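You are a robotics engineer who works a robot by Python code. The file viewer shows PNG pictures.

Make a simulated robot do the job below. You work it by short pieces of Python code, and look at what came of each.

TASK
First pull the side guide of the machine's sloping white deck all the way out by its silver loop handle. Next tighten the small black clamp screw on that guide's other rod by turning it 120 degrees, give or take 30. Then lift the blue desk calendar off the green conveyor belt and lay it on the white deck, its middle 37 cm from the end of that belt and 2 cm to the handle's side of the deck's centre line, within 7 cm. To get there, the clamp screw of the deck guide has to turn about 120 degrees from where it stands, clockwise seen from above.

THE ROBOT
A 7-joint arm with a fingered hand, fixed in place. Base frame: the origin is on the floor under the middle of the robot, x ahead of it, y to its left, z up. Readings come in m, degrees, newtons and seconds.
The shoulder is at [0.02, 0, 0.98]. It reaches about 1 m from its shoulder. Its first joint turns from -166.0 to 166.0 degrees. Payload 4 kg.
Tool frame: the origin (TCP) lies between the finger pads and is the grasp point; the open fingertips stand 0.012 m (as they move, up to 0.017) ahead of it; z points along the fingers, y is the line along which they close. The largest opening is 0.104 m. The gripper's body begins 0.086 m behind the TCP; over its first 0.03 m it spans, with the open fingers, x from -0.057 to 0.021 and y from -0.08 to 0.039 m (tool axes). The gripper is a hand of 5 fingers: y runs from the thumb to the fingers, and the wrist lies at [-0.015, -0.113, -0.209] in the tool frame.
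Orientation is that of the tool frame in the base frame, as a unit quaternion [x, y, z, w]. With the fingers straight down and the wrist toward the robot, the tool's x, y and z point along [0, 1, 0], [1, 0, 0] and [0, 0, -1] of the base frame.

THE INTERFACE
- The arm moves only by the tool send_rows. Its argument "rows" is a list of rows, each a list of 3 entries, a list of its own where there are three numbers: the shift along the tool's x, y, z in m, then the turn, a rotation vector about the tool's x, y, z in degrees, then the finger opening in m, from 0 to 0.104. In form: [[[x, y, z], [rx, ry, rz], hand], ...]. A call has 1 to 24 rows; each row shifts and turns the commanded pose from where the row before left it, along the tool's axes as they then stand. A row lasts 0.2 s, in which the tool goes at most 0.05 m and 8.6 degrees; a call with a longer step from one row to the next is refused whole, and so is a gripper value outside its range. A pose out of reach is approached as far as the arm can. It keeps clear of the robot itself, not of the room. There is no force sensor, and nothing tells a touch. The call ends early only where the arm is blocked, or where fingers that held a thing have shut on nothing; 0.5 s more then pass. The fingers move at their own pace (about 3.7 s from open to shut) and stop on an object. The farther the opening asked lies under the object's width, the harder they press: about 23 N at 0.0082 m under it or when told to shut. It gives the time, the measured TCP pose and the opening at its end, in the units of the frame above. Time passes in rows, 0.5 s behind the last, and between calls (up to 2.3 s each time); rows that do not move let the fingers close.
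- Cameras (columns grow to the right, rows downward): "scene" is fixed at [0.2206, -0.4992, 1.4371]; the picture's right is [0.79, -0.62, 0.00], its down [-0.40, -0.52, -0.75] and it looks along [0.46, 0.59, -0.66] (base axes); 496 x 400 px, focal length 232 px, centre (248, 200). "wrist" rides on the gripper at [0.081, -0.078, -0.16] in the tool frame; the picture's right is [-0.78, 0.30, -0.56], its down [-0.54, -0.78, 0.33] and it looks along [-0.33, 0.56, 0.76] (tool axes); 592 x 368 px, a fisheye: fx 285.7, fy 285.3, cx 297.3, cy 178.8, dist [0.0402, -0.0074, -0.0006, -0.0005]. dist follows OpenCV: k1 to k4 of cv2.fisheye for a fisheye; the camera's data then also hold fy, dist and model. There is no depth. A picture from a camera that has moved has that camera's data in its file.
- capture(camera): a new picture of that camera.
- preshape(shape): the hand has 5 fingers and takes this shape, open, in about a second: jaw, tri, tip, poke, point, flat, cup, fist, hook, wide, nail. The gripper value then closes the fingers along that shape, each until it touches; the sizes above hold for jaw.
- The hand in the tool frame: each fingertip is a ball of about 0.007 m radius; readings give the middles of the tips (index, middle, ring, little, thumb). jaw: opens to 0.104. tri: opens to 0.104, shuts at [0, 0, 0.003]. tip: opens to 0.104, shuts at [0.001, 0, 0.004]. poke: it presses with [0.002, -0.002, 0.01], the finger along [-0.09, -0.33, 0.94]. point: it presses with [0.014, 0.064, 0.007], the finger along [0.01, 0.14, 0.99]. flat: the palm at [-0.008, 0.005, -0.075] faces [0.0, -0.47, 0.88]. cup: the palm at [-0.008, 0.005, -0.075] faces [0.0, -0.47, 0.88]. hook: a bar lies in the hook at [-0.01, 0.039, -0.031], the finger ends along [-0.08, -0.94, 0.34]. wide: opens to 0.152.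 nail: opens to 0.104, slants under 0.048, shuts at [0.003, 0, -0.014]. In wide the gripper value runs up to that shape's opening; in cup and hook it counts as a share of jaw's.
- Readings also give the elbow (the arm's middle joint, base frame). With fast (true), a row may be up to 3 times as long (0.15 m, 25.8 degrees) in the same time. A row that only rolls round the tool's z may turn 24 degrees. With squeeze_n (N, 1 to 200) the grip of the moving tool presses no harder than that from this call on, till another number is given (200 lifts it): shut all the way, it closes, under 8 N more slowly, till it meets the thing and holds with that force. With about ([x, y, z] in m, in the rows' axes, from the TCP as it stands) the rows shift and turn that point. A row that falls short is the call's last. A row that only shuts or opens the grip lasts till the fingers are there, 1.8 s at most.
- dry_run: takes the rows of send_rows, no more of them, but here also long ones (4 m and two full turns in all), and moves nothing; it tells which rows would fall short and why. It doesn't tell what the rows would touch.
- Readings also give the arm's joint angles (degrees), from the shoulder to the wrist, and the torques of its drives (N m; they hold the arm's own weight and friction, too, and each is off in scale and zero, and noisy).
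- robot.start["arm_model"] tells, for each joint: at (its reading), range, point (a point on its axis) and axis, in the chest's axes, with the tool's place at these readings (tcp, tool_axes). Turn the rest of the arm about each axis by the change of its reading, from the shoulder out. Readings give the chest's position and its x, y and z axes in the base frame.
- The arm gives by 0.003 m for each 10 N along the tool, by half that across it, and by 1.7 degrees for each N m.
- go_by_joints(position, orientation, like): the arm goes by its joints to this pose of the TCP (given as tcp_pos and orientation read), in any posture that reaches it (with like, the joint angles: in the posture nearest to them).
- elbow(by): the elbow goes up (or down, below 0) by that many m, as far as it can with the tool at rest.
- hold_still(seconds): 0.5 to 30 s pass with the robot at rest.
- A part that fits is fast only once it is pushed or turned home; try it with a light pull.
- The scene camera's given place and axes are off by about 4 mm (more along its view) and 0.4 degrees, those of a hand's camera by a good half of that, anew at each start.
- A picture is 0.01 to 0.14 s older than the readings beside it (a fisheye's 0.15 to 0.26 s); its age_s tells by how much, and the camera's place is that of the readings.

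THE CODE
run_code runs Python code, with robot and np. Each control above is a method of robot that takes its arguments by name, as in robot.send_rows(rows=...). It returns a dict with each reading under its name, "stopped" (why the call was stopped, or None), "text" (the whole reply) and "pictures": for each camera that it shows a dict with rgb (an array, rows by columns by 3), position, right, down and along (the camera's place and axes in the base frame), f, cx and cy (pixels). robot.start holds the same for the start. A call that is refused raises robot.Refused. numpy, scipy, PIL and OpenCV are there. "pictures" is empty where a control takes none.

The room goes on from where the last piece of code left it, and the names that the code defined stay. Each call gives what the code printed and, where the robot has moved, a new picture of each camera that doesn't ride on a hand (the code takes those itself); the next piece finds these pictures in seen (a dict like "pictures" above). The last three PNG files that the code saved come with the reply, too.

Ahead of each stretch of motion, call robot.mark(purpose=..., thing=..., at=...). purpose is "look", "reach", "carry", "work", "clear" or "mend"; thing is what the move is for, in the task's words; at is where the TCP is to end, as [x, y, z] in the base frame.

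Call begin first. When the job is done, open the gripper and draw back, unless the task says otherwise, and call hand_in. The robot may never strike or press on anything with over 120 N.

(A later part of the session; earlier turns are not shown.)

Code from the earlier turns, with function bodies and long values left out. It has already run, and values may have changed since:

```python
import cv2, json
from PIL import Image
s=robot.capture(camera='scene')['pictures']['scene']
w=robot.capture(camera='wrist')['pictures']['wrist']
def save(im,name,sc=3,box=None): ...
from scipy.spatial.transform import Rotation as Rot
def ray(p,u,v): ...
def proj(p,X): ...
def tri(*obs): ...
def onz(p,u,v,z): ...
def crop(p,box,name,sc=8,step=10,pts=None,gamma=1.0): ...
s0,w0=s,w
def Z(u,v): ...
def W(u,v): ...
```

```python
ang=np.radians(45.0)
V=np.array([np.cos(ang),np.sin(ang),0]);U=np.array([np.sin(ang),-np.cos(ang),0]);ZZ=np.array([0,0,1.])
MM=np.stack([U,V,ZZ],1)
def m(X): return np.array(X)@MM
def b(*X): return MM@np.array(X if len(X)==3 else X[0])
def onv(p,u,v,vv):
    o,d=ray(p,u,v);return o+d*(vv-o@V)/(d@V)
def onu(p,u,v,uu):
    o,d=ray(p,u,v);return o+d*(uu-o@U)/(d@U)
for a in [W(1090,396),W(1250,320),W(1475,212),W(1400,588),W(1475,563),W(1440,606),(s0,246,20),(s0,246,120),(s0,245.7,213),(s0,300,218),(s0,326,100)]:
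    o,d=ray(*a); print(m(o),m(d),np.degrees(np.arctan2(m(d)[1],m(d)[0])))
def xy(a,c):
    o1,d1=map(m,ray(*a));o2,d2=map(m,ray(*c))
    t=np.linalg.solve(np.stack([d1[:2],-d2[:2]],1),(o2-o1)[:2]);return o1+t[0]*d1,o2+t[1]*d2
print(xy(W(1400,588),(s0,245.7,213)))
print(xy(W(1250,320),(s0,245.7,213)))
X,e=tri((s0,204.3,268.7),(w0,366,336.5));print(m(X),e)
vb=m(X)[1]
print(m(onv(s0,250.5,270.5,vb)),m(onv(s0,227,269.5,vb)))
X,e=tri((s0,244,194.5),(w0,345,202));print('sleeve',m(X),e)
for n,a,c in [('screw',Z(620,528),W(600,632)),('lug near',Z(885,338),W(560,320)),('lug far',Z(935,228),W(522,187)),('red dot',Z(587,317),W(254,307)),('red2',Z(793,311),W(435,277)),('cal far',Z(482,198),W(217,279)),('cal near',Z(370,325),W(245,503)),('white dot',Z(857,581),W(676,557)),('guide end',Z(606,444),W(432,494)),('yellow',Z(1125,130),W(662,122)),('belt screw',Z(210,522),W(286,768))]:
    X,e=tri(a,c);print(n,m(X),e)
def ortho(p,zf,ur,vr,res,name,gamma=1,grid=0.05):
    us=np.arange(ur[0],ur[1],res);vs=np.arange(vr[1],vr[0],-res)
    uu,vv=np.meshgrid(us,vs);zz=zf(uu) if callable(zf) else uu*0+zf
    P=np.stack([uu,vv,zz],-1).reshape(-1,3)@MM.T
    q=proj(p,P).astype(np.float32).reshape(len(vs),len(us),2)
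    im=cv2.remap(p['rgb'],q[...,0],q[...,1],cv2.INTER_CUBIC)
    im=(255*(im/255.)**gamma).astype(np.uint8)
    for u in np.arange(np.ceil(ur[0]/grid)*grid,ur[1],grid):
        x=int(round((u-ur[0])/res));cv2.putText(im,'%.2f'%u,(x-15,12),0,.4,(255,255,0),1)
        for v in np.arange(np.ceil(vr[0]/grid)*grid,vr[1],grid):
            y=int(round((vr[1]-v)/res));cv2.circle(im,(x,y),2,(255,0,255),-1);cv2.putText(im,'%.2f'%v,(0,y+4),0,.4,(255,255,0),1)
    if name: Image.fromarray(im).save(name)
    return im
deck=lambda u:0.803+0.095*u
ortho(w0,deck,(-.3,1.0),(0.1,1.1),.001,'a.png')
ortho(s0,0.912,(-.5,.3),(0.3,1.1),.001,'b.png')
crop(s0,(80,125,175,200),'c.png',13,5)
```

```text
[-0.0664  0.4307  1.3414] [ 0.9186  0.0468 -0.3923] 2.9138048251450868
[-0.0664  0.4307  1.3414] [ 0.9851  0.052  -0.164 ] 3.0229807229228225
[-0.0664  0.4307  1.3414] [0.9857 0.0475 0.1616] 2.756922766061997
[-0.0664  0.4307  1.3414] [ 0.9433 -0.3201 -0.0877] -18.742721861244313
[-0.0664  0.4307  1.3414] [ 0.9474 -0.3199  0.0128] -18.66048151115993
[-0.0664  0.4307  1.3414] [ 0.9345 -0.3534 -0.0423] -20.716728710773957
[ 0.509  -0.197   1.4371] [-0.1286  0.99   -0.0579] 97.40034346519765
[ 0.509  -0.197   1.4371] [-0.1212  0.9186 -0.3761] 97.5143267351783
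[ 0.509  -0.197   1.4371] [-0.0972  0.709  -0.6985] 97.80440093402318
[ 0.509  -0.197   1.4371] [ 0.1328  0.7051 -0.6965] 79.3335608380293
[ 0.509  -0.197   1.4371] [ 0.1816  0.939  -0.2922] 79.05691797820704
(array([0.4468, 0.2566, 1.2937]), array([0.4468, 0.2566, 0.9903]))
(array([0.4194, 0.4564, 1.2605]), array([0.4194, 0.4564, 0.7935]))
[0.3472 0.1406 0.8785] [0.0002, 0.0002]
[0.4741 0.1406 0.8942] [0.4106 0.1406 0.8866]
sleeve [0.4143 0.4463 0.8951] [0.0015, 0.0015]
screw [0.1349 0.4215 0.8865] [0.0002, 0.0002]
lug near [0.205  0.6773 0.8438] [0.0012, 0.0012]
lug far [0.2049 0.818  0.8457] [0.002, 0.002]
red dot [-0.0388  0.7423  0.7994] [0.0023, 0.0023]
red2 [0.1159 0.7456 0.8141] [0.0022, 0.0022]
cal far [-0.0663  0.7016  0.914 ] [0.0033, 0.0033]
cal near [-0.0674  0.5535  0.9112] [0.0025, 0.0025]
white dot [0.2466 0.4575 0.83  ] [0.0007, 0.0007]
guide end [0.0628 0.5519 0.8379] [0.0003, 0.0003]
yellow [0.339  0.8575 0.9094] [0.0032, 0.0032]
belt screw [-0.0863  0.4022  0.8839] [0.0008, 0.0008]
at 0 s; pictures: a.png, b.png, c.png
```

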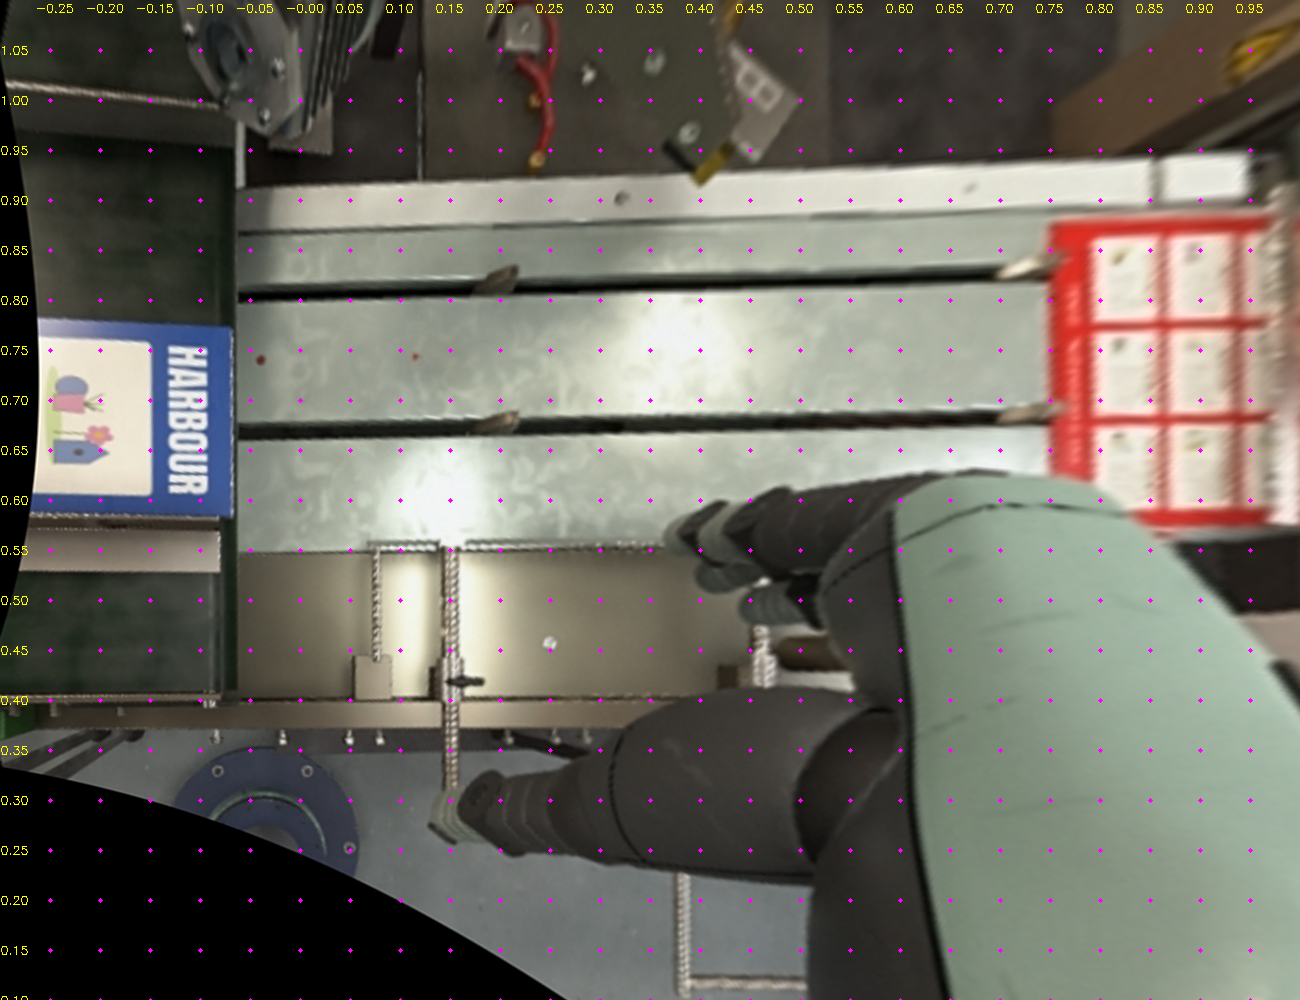

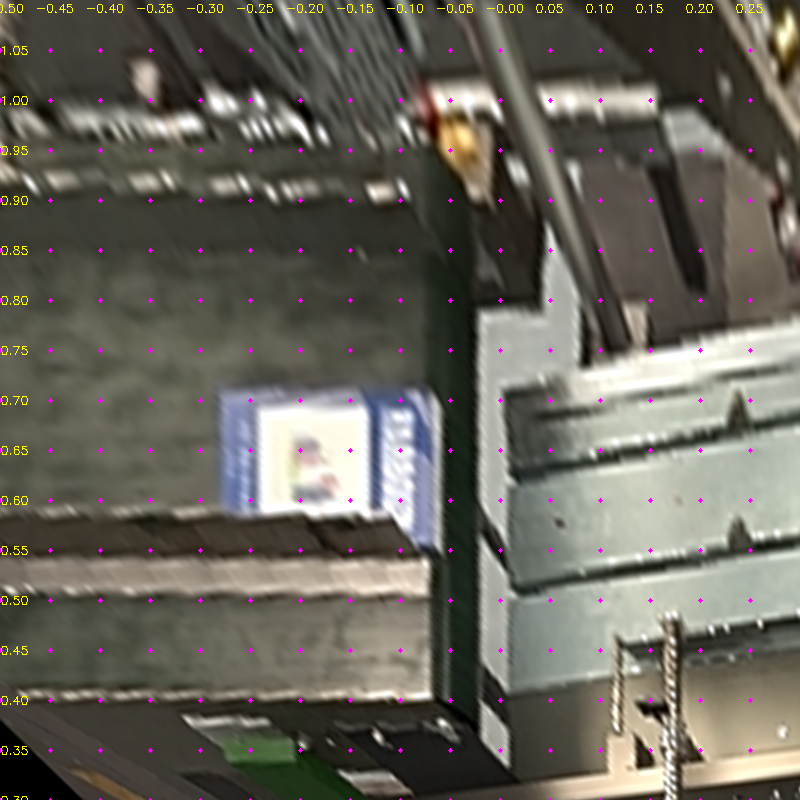

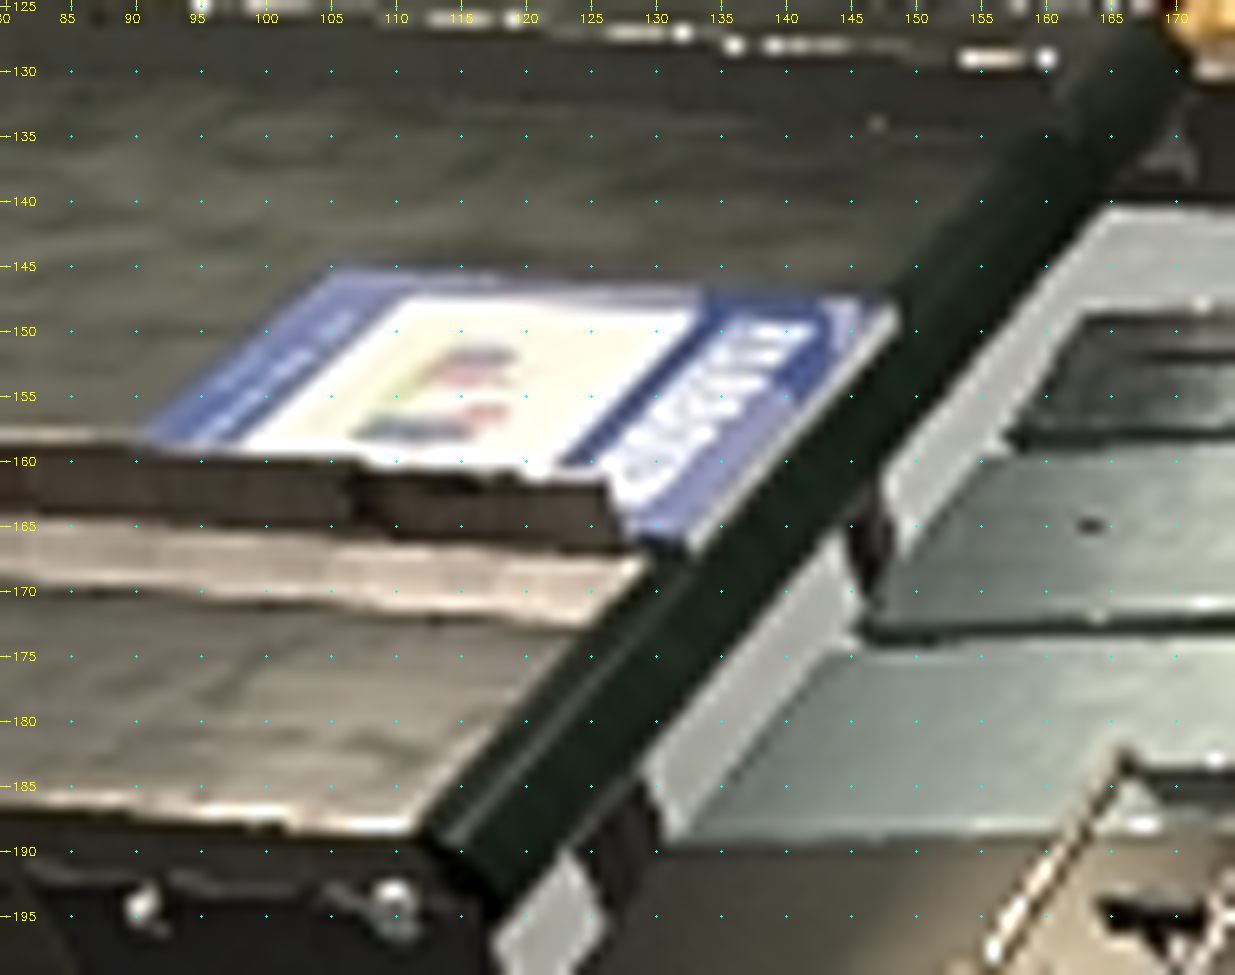

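```python
from scipy.spatial.transform import Slerp, RotationSpline
from scipy.special import comb
AM=robot.start['arm_model'];CH=np.array(robot.start['chest position'])
def fk(q):
    R=np.eye(3);t=np.zeros(3);pts=[];axs=[]
    for i in range(7):
        p=np.array(AM['point'][i]);a=np.array(AM['axis'][i]);a=a/np.linalg.norm(a)
        pts.append(R@p+t+CH);axs.append(R@a)
        Ri=Rot.from_rotvec(a*np.radians(q[i]-AM['at'][i])).as_matrix()
        t=R@(p-Ri@p)+t;R=R@Ri
    return R@np.array(AM['tcp'])+t+CH,R@np.array(AM['tool_axes']).T,np.array(pts),np.array(axs)
class S: pass
S.p=np.array(robot.start['tcp_pos']);S.R=Rot.from_quat(robot.start['orientation']);S.g=0.104;S.last=robot.start
def Rm(y,z):
    # tool axes given in machine frame
    z=b(z);z=z/np.linalg.norm(z);y=b(y);y=y-z*(y@z);y/=np.linalg.norm(y)
    return Rot.from_matrix(np.stack([np.cross(y,z),y,z],1))
def rows_of(poses):
    p,R=S.p,S.R;rows=[]
    for P,Q,g in poses:
        rows.append([R.inv().apply(P-p).round(6).tolist(),np.degrees((R.inv()*Q).as_rotvec()).round(4).tolist(),round(float(g),5)]);p,R=P,Q
    return rows
def ease(t,a=.25):
    t=np.asarray(t,float);vm=1/(1-a)
    return np.where(t<a,vm*t*t/(2*a),np.where(t>1-a,1-vm*(1-t)**2/(2*a),vm*(t-a/2)))
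def bez(ctrl,R1=None,g1=None,vmax=.04,wmax=7.5,start=None,rwin=(0,1),gwin=(0,1),nmin=2):
    p0,R0,g0=start if start else (S.p,S.R,S.g)
    R1=R0 if R1 is None else R1;g1=g0 if g1 is None else g1
    C=np.array([p0]+[b(c) for c in ctrl]);k=len(C)-1
    tt=np.linspace(0,1,400);P=sum(comb(k,i)*(tt**i*(1-tt)**(k-i))[:,None]*C[i] for i in range(k+1))
    L=np.r_[0,np.cumsum(np.linalg.norm(np.diff(P,axis=0),axis=1))]+tt*1e-9
    rv=(R0.inv()*R1).as_rotvec()
    n=int(max(nmin,np.ceil(max(L[-1]/vmax,np.degrees(np.linalg.norm(rv))/wmax/(rwin[1]-rwin[0]))/.75)))
    out=[]
    for s_ in ease(np.arange(1,n+1)/n):
        pp=np.array([np.interp(s_*L[-1],L,P[:,j]) for j in range(3)])
        fr=np.clip((s_-rwin[0])/(rwin[1]-rwin[0]),0,1);fg=np.clip((s_-gwin[0])/(gwin[1]-gwin[0]),0,1)
        out.append((pp,R0*Rot.from_rotvec(rv*fr),g0+(g1-g0)*fg))
    return out
def status(r):
    P=np.array(r['tcp_pos']);Q=Rot.from_quat(r['orientation'])
    print('t',r['t'],'stop',r['stopped'],'tcp(m)',m(P),'err mm',(m(P-S.p)*1000).round(1),'rot',np.degrees((S.R.inv()*Q).as_rotvec()).round(2),'gap',r['finger_gap'])
def go(poses,verbose=True,**kw):
    for i in range(0,len(poses),24):
        ch=poses[i:i+24];r=robot.send_rows(rows=rows_of(ch),**kw);S.last=r
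        S.p,S.R,S.g=ch[-1]
        if verbose or r['stopped']: status(r)
        if r['stopped']:
            print(r['text']);break
    return r
def dry(poses):
    k=int(np.ceil(len(poses)/24));ps=poses[::-1][::k][::-1]
    r=robot.dry_run(rows=rows_of(ps));print(r['text']);return r
sl=np.radians(6)
Rh=Rm([-0.007,1,0],[np.sin(sl),0,-np.cos(sl)])
path=bez([(0.22,0.17,1.14),(0.385,0.14,1.04),(0.392,0.1406,0.945)],Rh,0.05)
print(len(path));r=dry(path);print(r.keys())
r=dry(path+bez([(0.399,0.1406,0.88)],start=path[-1])+[(b(0.399,0.03,0.88),Rh,0.05)])
```

```text
19
would fall short: row 3, 4, 5, 6, 7, 8, 9, 10, 11, 12, 13, 14, 15, 16, 17, 18, 19 (row 3: the arm would meet the robot's body; short by 0.02 m and 2.0 degrees; another posture of the arm reaches the last pose)
fingertips at the last pose, as now bent (base frame): [[0.414, -0.132, 0.941], [0.427, -0.144, 0.942], [0.438, -0.155, 0.948], [0.446, -0.166, 0.968], [0.336, -0.22, 0.943]]
dict_keys(['stopped', 'text', 'would fall short', 'fingertips at the last pose, as now bent (base frame)', 'pictures'])
would fall short: row 3, 4, 5, 6, 7, 8, 9, 10, 11, 12, 13, 14, 15, 16, 17, 18, 19, 20, 21, 22, 23 (row 3: the arm would meet the robot's body; short by 0.02 m and 2.0 degrees; another posture of the arm reaches the last pose)
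fingertips at the last pose, as now bent (base frame): [[0.34, -0.216, 0.876], [0.353, -0.227, 0.877], [0.365, -0.238, 0.883], [0.373, -0.249, 0.903], [0.263, -0.303, 0.878]]
at 0 s; pictures: scene
```

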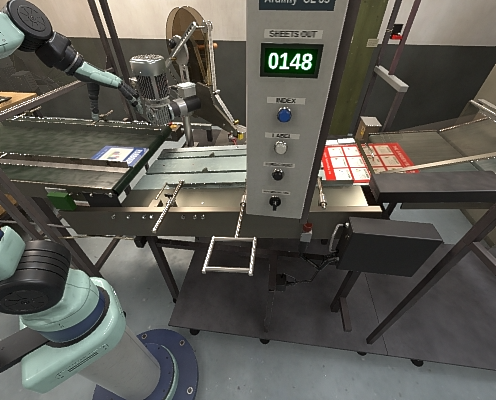

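```python
def dry(poses,pr=True):
    k=int(np.ceil(len(poses)/24));ps=poses[::-1][::k][::-1]
    r=robot.dry_run(rows=rows_of(ps));t=r['text'].split('\n')[0]
    if pr: print(t)
    return r
for d in [(.1,0,0),(-.1,0,0),(0,.1,0),(0,-.03,0),(0,-.1,0),(0,0,-.1),(0,0,-.25),(.2,-.05,-.1)]:
    print(d,end=' ');dry(bez([m(S.p)+d],vmax=.02))
print('yaw');dry(bez([m(S.p)+(0,0,-.001)],Rh))
for ctrl in ([(0.25,0.40,1.1),(0.37,0.14,1.06),(0.392,0.1406,0.945)],[(0.2,0.42,1.05),(0.37,0.14,1.0),(0.392,0.1406,0.945)]):
  for rw in ((0,1),(.4,1)):
    dry(bez(ctrl,Rh,0.05,rwin=rw))
  dry(bez(ctrl,None,0.05))
q0=np.array(AM['at']);print(fk(q0)[2]);print(fk(np.zeros(7)))
```

```text
(0.1, 0, 0) every row is in reach
(-0.1, 0, 0) every row is in reach
(0, 0.1, 0) every row is in reach
(0, -0.03, 0) every row is in reach
(0, -0.1, 0) every row is in reach
(0, 0, -0.1) every row is in reach
(0, 0, -0.25) every row is in reach
(0.2, -0.05, -0.1) every row is in reach
yaw
every row is in reach
every row is in reach
would fall short: row 8, 9, 10, 11, 12, 13, 14, 15, 16, 17 (row 8: the arm would meet the robot's body; short by 0.027 m and 1.0 degrees; another posture of the arm reaches the last pose)
would fall short: row 8, 9, 10, 11, 12, 13, 14, 15 (row 8: the arm would meet the robot's body; short by 0.026 m and 0.0 degrees; another posture of the arm reaches the last pose)
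would fall short: row 7, 8, 9, 10, 11, 12, 13, 14, 15, 16, 17 (row 7: the arm would meet the robot's body; short by 0.031 m and 3.0 degrees; another posture of the arm reaches the last pose)
every row is in reach
every row is in reach
[[ 0.0204  0.0001  0.789 ]
 [ 0.0204  0.0001  0.979 ]
 [-0.0096  0.0097  1.0886]
 [-0.0795  0.032   1.3442]
 [ 0.0174  0.1039  1.3591]
 [ 0.2235  0.2566  1.3907]
 [ 0.2656  0.2566  1.3348]]
(array([0.0556, 0.0151, 1.9743]), array([[-0.0001, -0.7987,  0.6018],
       [ 1.    , -0.    ,  0.0001],
       [-0.    ,  0.6018,  0.7987]]), array([[0.0204, 0.0001, 0.789 ],
       [0.0204, 0.0001, 0.979 ],
       [0.0204, 0.0001, 1.093 ],
       [0.0204, 0.0001, 1.359 ],
       [0.0203, 0.0002, 1.4805],
       [0.0203, 0.0001, 1.739 ],
       [0.0203, 0.0002, 1.809 ]]), array([[ 0.    ,  0.    , -1.    ],
       [ 0.    ,  1.    ,  0.    ],
       [-0.    ,  0.    ,  1.    ],
       [-0.0001,  1.    , -0.0001],
       [-0.0001,  0.0001,  1.    ],
       [-0.0001,  1.    , -0.0001],
       [-0.    ,  0.0001,  1.    ]]))
at 0 s; pictures: scene
```

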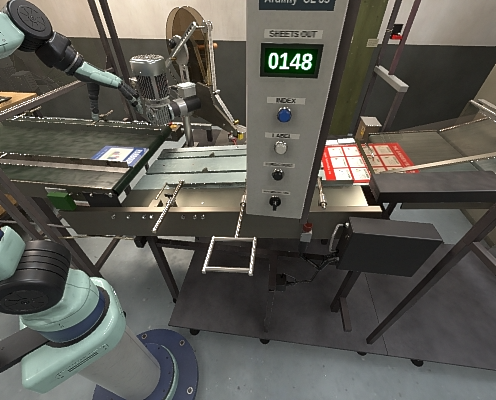

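```python
def handpts():
    P=[]
    for z,y0,y1 in [(0.011,-.068,.068),(-.03,-.068,.074),(-.06,-.068,.065),(-.086,-.08,.045),(-.116,-.08,.025),(-.16,-.12,-.02),(-.2,-.17,-.05),(-.26,-.17,-.06)]:
        for x in (-.06,.025):
            for y in (y0,(y0+y1)/2,y1): P.append((x,y,z))
    P+=[(.11,-.078,-.16),(.09,-.05,-.14),(-.08,-.113,-.209)]
    return np.array(P)
HP=handpts()
def coldist(poses):
    lo=np.array([.447,.235,.98]);hi=np.array([.62,.46,2]);best=9
    for p,R,g in poses:
        X=m(p+R.apply(HP));best=min(best,np.linalg.norm(np.maximum(0,np.maximum(lo-X,X-hi)),axis=1).min())
    return round(best,3)
for ctrl in ([(0.17,0.35,1.05),(0.33,0.15,1.0),(0.392,0.1406,0.945)],[(0.17,0.32,1.05),(0.31,0.14,1.0),(0.392,0.1406,0.945)],[(0.17,0.30,1.08),(0.31,0.14,1.01),(0.392,0.1406,0.945)]):
    path=bez(ctrl,Rh,0.05);print(len(path),coldist(path));dry(path+bez([(0.399,0.1406,0.88)],start=path[-1])+[(b(0.399,0.03,0.88),Rh,0.05)])
```

```text
18 0.02
every row is in reach
18 0.02
every row is in reach
18 0.02
would fall short: row 3, 4, 5, 6, 7, 8, 9, 10, 11, 12, 13, 14, 15, 16, 17, 18, 19, 20, 21, 22 (row 3: the arm would meet the robot's body; short by 0.018 m and 2.0 degrees; another posture of the arm reaches the last pose)
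at 0 s; pictures: scene
```

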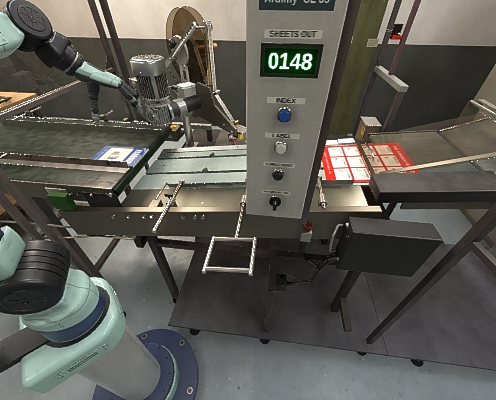

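```python
path=bez([(0.17,0.32,1.05),(0.33,0.135,1.01),(0.394,0.1406,0.93)],Rh,0.05);print(coldist(path))
r=dry(path)
if 'every row' in r['text']:
    robot.mark(purpose='reach',thing='silver loop handle of the side guide',at=b(0.399,0.1406,0.88).tolist())
    r=go(path);print(r['text'])
    w1=robot.capture(camera='wrist')['pictures']['wrist'];s1=robot.capture(camera='scene')['pictures']['scene']
    crop(w1,(0,0,592,368),'a.png',2.5,50,pts=[b(0.3472,0.1406,0.8785),b(0.4741,0.1406,0.8942),b(.1349,.4215,.8865),b(0.4143,0.4463,0.8951)]);save(s1['rgb'],'b.png',2.5)
```

```text
0.022
every row is in reach
t 5.3 stop None tcp(m) [0.3945 0.1418 0.9311] err mm [0.5 1.2 1.1] rot [0.05 0.15 0.36] gap 0.0503
t: 5.3
tcp_pos: [0.3792, -0.1787, 0.9311]
orientation: [0.382, 0.923, -0.02, 0.047]
finger_gap: 0.0503
shape: jaw
fingertips: [[0.0055, 0.0315, 0.0035], [-0.0107, 0.0329, 0.0036], [-0.0278, 0.0328, 0.0], [-0.043, 0.0346, -0.0115], [0.0002, -0.0326, 0.0029]]
joint angles: [-70.3, -41.0, -91.0, 115.3, -10.7, 45.6, -68.7]
joint torques: [-0.78, 8.11, 3.54, -5.04, 0.39, -0.24, -0.05]
elbow: [-0.0647, -0.2351, 1.2655]
joints allow a turn about the tool's z of: [60.0, -150.0]
chest position: [0.0004, 0.0001, 0.979]
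chest axes: [[1.0, 0.0, 0.0], [0.0, 1.0, 0.0], [0.0, 0.0, 1.0]]
at 5 s; pictures: scene, a.png, b.png
```

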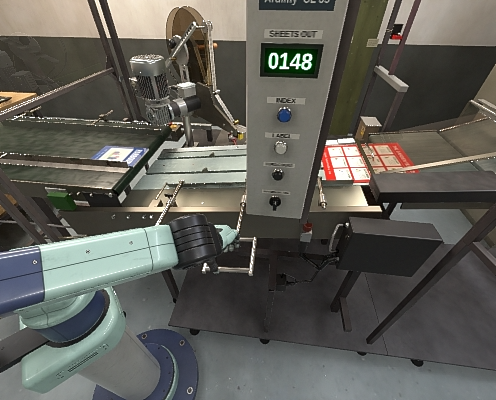

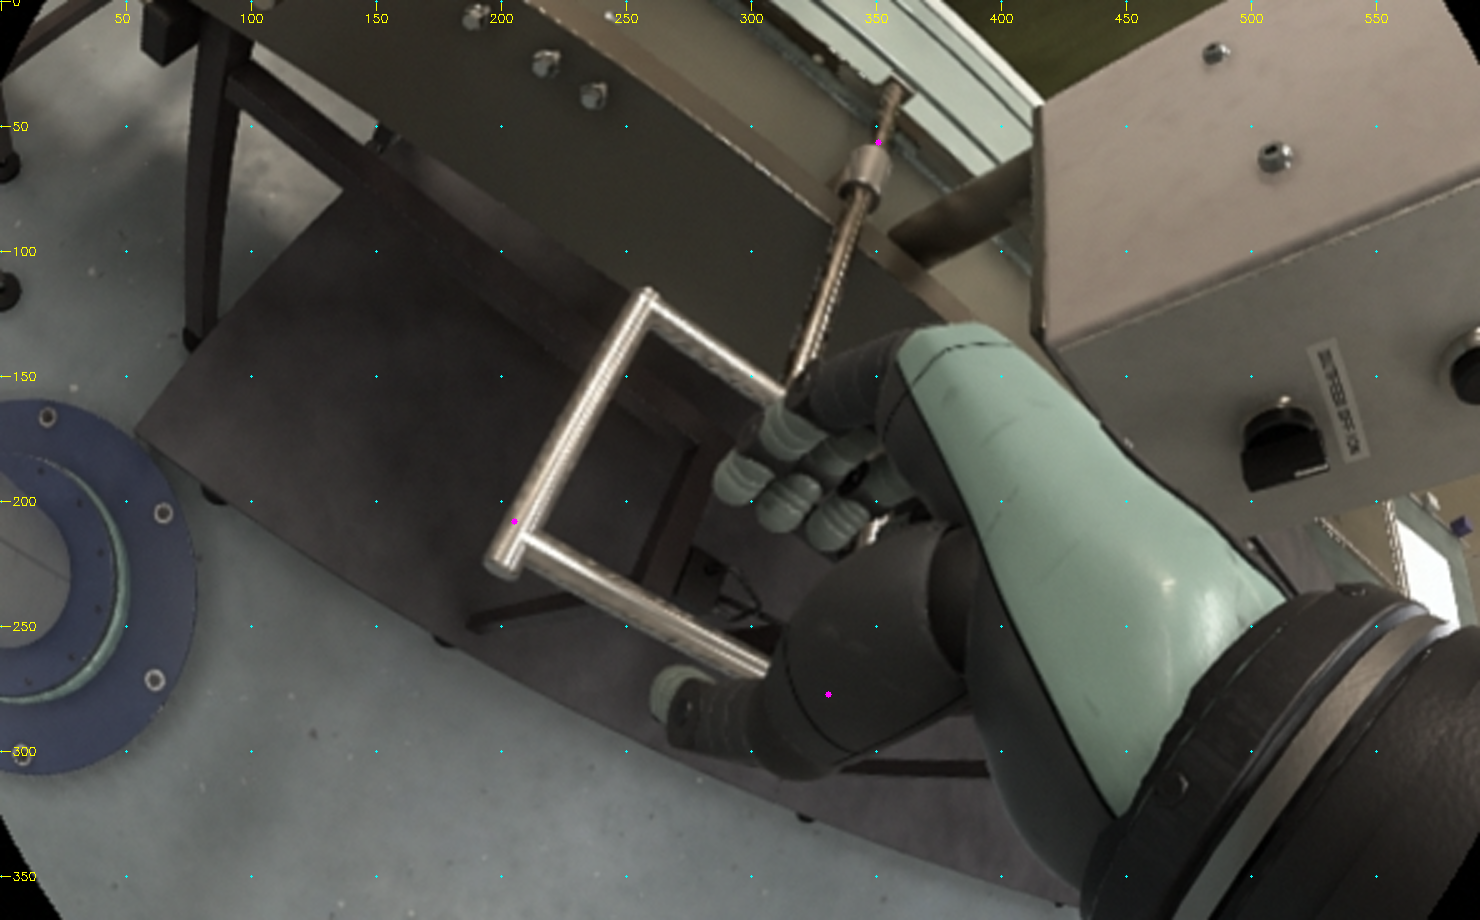

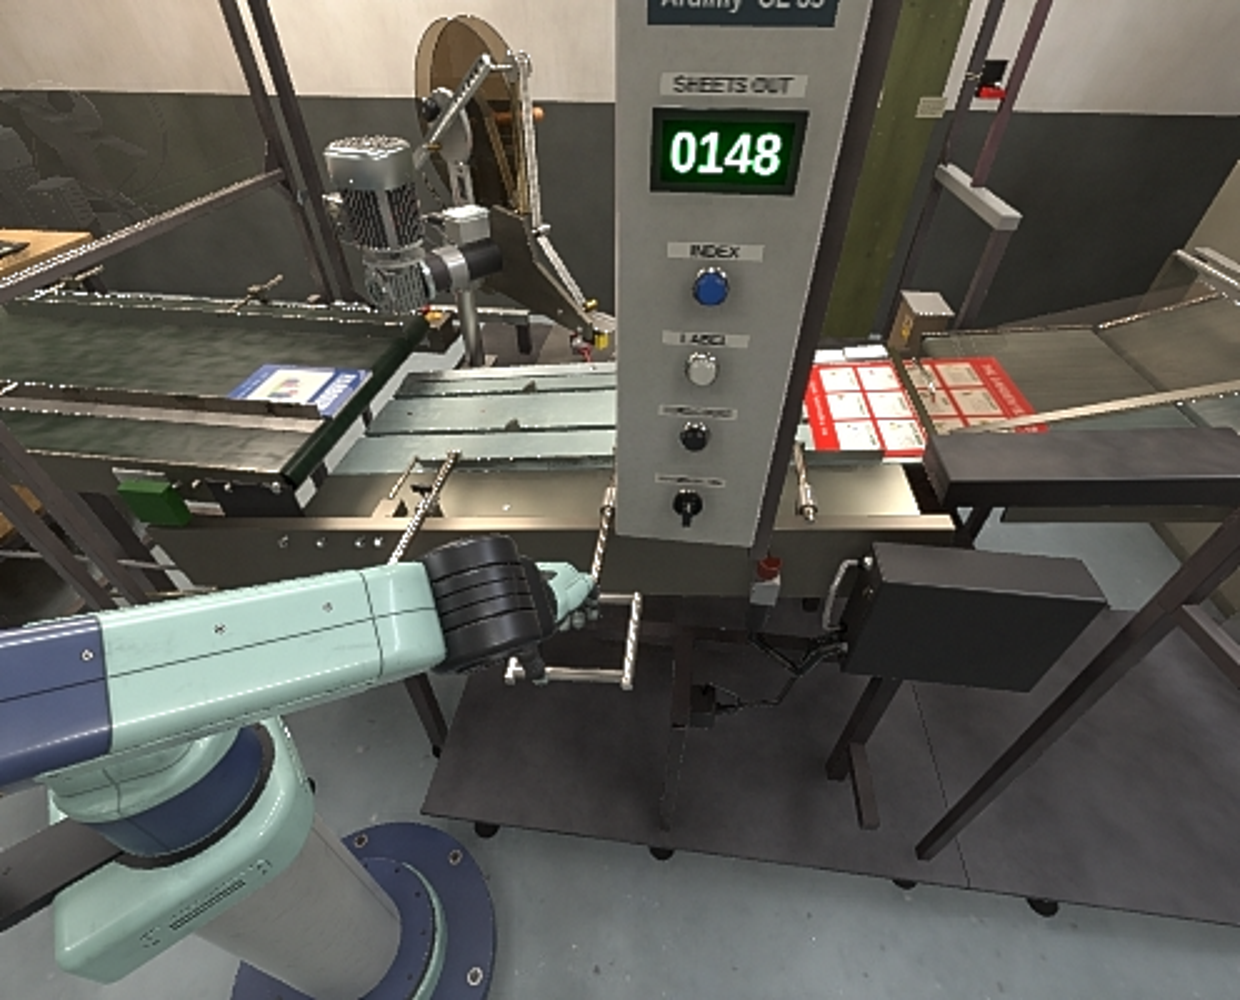

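```python
def W1(u,v): return (w1,u/2.5-.5,v/2.5-.5)
for n,obs in [('nl',[(s0,204.3,268.7),(w0,366,336.5),W1(517,538)]),('nl ww',[(w0,366,336.5),W1(517,538)]),('nl sw',[(s0,204.3,268.7),W1(517,538)]),('fl',[(s0,213,238.5),W1(645,304)]),('sleeve front',[(s0,242.6,204.3),W1(859,194)]),('white dot',[Z(857,581),W(676,557),W1(610,16)])]:
    X,e=tri(*obs);print(n,m(X),e)
for a in [W1(600,580),W1(700,632),W1(760,668)]:
    print(m(onv(*a,0.136)))
for a in [W1(893,92),W1(859,194),W1(825,290),W1(797,375)]:
    print(m(onz(*a,0.886)))
for a in [(s0,242.6,204.3),(s0,236.3,236)]:
    print(m(onz(*a,0.886)))
crop(w1,(180,100,330,290),'a.png',6,10);crop(w1,(290,0,400,160),'b.png',7,10)
```

```text
nl [0.3488 0.139  0.878 ] [0.0022, 0.0012, 0.0027]
nl ww [0.3513 0.1381 0.8742] [0.0001, 0.0001]
nl sw [0.3489 0.135  0.8857] [0.0011, 0.0011]
fl [0.3483 0.2394 0.8845] [0.0019, 0.0019]
sleeve front [0.4172 0.3993 0.8889] [0.0017, 0.0017]
white dot [0.2471 0.4574 0.827 ] [0.0024, 0.0018, 0.003]
[0.3769 0.136  0.8881]
[0.4125 0.136  0.8951]
[0.4399 0.136  0.8947]
[0.4179 0.5393 0.886 ]
[0.4191 0.4015 0.886 ]
[0.4189 0.3155 0.886 ]
[0.4199 0.2598 0.886 ]
[0.4157 0.4047 0.886 ]
[0.4167 0.259  0.886 ]
at 5 s; pictures: a.png, b.png
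```

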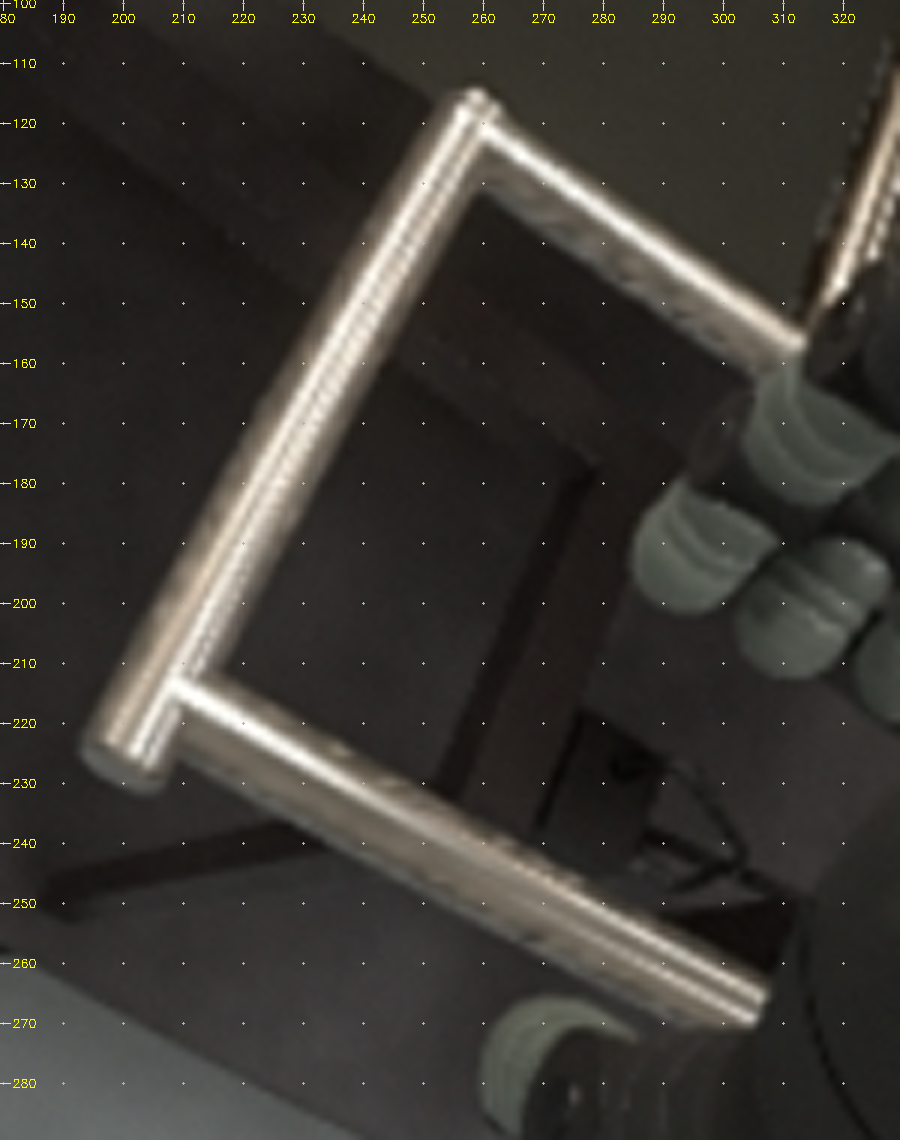

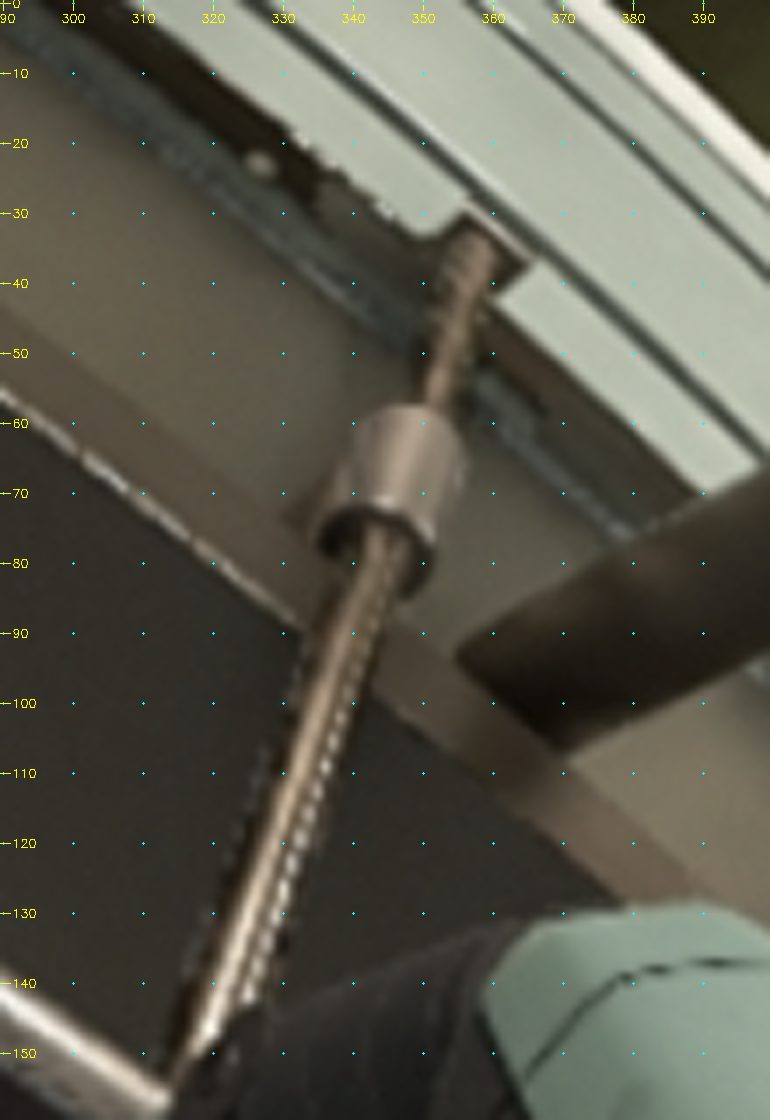

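```python
robot.mark(purpose='reach',thing='silver loop handle of the side guide',at=b(0.403,0.137,0.881).tolist())
path=bez([(0.403,0.137,0.881)],None,0.03,vmax=.015)
path+=[(path[-1][0],path[-1][1],0.0)]
r=go(path);print(r['text'])
w2=robot.capture(camera='wrist')['pictures']['wrist']
crop(w2,(0,0,592,368),'a.png',2.5,50)
```

```text
t 8.4 stop None tcp(m) [0.4063 0.1373 0.8791] err mm [ 3.3  0.3 -1.9] rot [ 0.13 -0.52 -0.11] gap 0.0
t: 8.4
tcp_pos: [0.3844, -0.1902, 0.8791]
orientation: [0.378, 0.924, -0.023, 0.052]
finger_gap: 0.0
shape: jaw
fingertips: [[0.0109, 0.007, 0.0037], [-0.0112, 0.0073, 0.0037], [-0.0276, 0.0099, -0.0005], [-0.0428, 0.0087, -0.0122], [0.0004, -0.0075, 0.0031]]
joint angles: [-76.0, -45.1, -99.4, 116.8, -15.2, 39.3, -70.5]
joint torques: [1.08, 10.08, 4.02, -4.08, 0.7, 0.28, 0.19]
elbow: [-0.0453, -0.2596, 1.2476]
joints allow a turn about the tool's z of: [60.0, -160.0]
chest position: [0.0005, 0.0001, 0.979]
chest axes: [[1.0, 0.0, -0.0002], [0.0, 1.0, 0.0], [0.0002, 0.0, 1.0]]
at 8 s; pictures: scene, a.png
```

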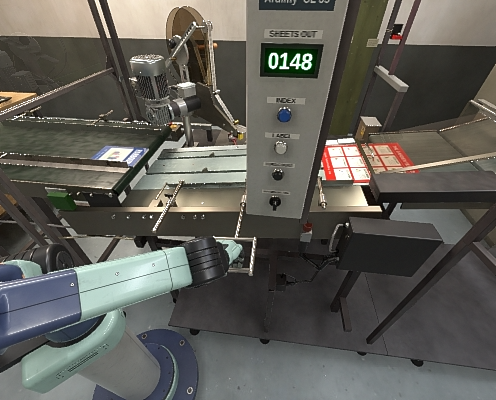

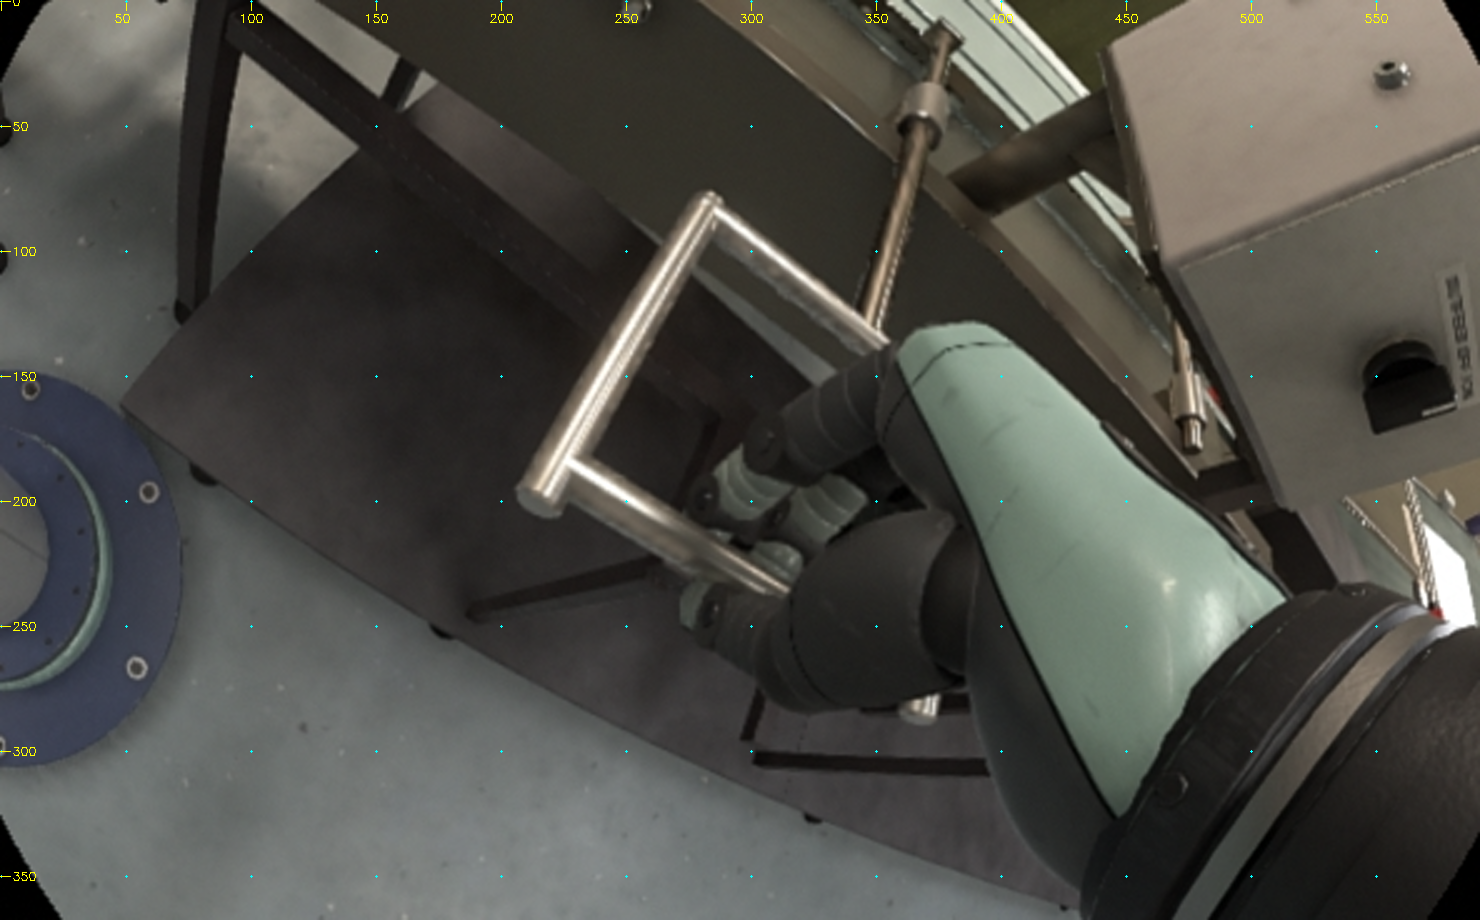

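```python
def W2(u,v): return (w2,u/2.5-.5,v/2.5-.5)
def tool(X,r=None):
    r=r or S.last
    return Rot.from_quat(r['orientation']).inv().apply(np.array(X)-np.array(r['tcp_pos']))
for n,obs in [('nl',[(w1,205.5,215),W2(556,467)]),('nl',[(s0,204.3,268.7),W2(556,467)]),('nl',[(w0,366,336.5),W2(556,467)]),('fl',[W1(645,304),W2(705,213)]),('sleeve',[W1(859,194),W2(920,130)])]:
    X,e=tri(*obs);print(n,m(X),e,tool(X))
crop(w2,(200,150,400,300),'a.png',6,10,gamma=.7)
crop(seen['scene'],(190,220,280,290),'b.png',11,5)
```

```text
nl [0.3504 0.1385 0.8718] [0.0012, 0.0012] [0.0564 0.0017 0.0009]
nl [0.3476 0.1368 0.8802] [0.0023, 0.0023] [ 0.0582 -0.     -0.0077]
nl [0.3496 0.138  0.8744] [0.0012, 0.0012] [ 0.0569  0.0011 -0.0017]
fl [0.3506 0.2489 0.8708] [0.0012, 0.0012] [0.0553 0.1121 0.0017]
sleeve [0.4194 0.406  0.8833] [0.0012, 0.0012] [-0.0159  0.2685 -0.0033]
at 8 s; pictures: a.png, b.png
```

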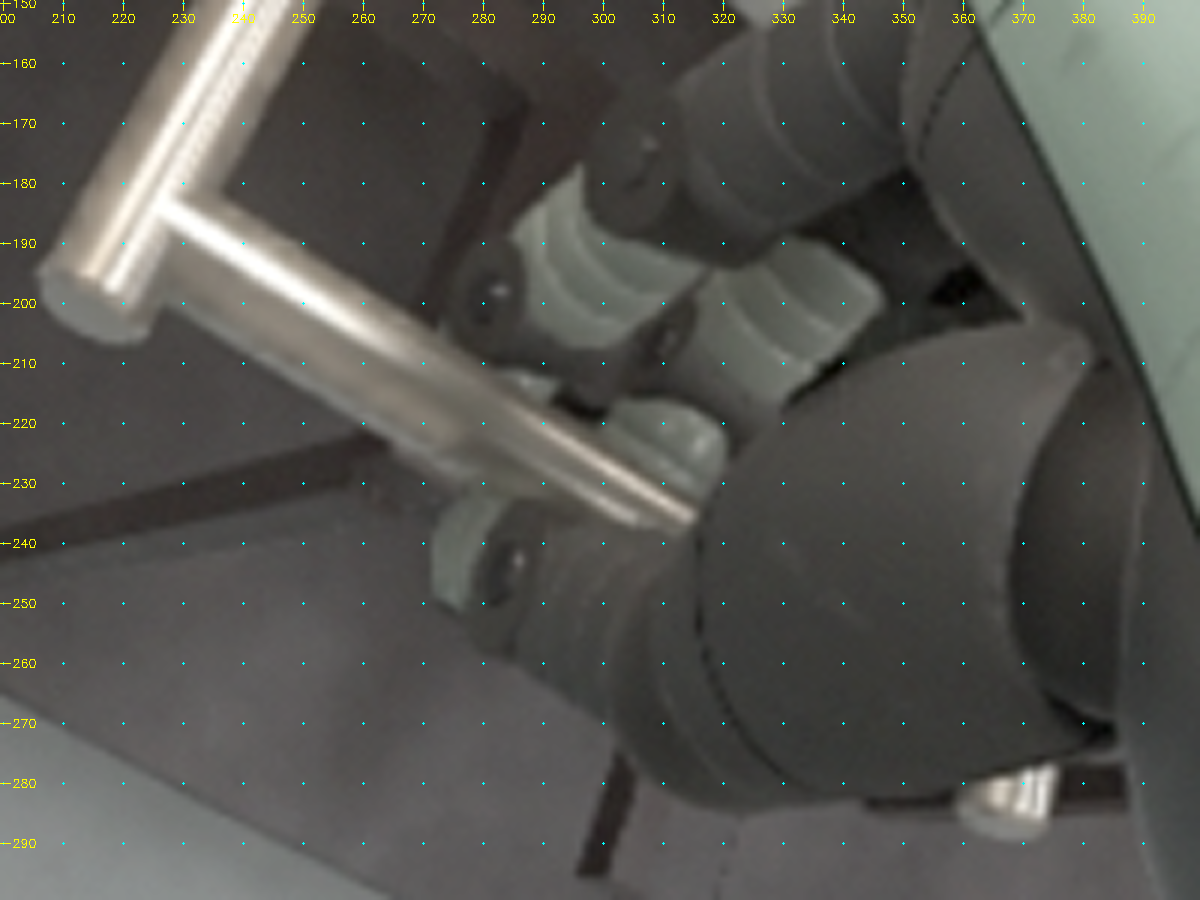

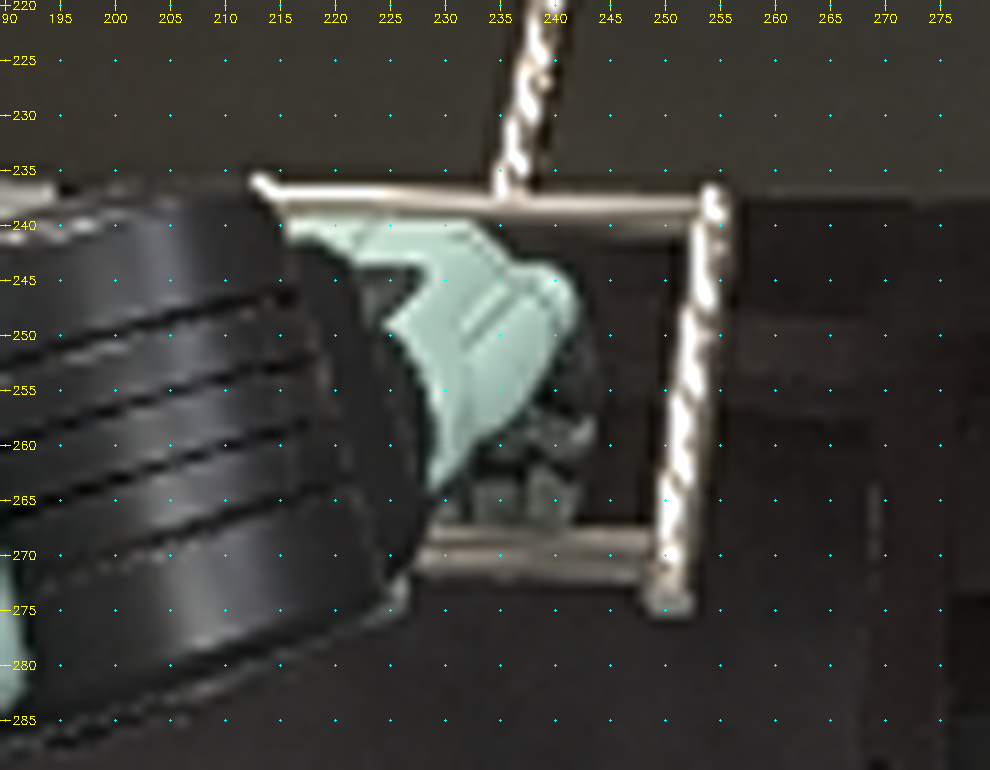

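```python
def jac(q):
    p,R,pts,axs=fk(q);return np.array([np.r_[np.cross(a,p-o),a] for o,a in zip(pts,axs)]).T
def dforce(r,r0):
    J=jac(r['joint angles']);dt=np.array(r['joint torques'])-np.array(r0['joint torques'])
    return m(np.linalg.lstsq(J[:3].T,dt,rcond=None)[0])
pd=np.array([0.007,-1,0]);H0=np.array([0.404,0.137,0.8805]);rg=S.last
robot.mark(purpose='work',thing='side guide, pulled out by its silver loop handle',at=b(H0+pd*0.08).tolist())
dist=0
for d in (0.025,0.035,0.045,0.055,0.065,0.075,0.085,0.095):
    r=go(bez([H0+pd*d],None,0.0,vmax=.01,nmin=2));dist=d
    e=m(np.array(r['tcp_pos'])-S.p);F=dforce(r,rg);print(d,F.round(1),r['fingertips'][:3])
    if r['stopped'] or e[1]>0.003 or abs(F[1])>22 or r['finger_gap']>0.004: break
w3=robot.capture(camera='wrist')['pictures']['wrist']
crop(w3,(0,0,592,368),'a.png',2.5,50)
```

```text
t 9.7 stop None tcp(m) [0.4036 0.116  0.8783] err mm [-0.6  4.  -2.2] rot [ 0.15 -0.41 -0.62] gap 0.0
0.025 [ 3.1 -7.1  2.8] [[0.006, 0.0095, 0.0061], [-0.0123, 0.0092, 0.0043], [-0.0283, 0.0109, -0.0001]]
at 10 s; pictures: scene, a.png
```

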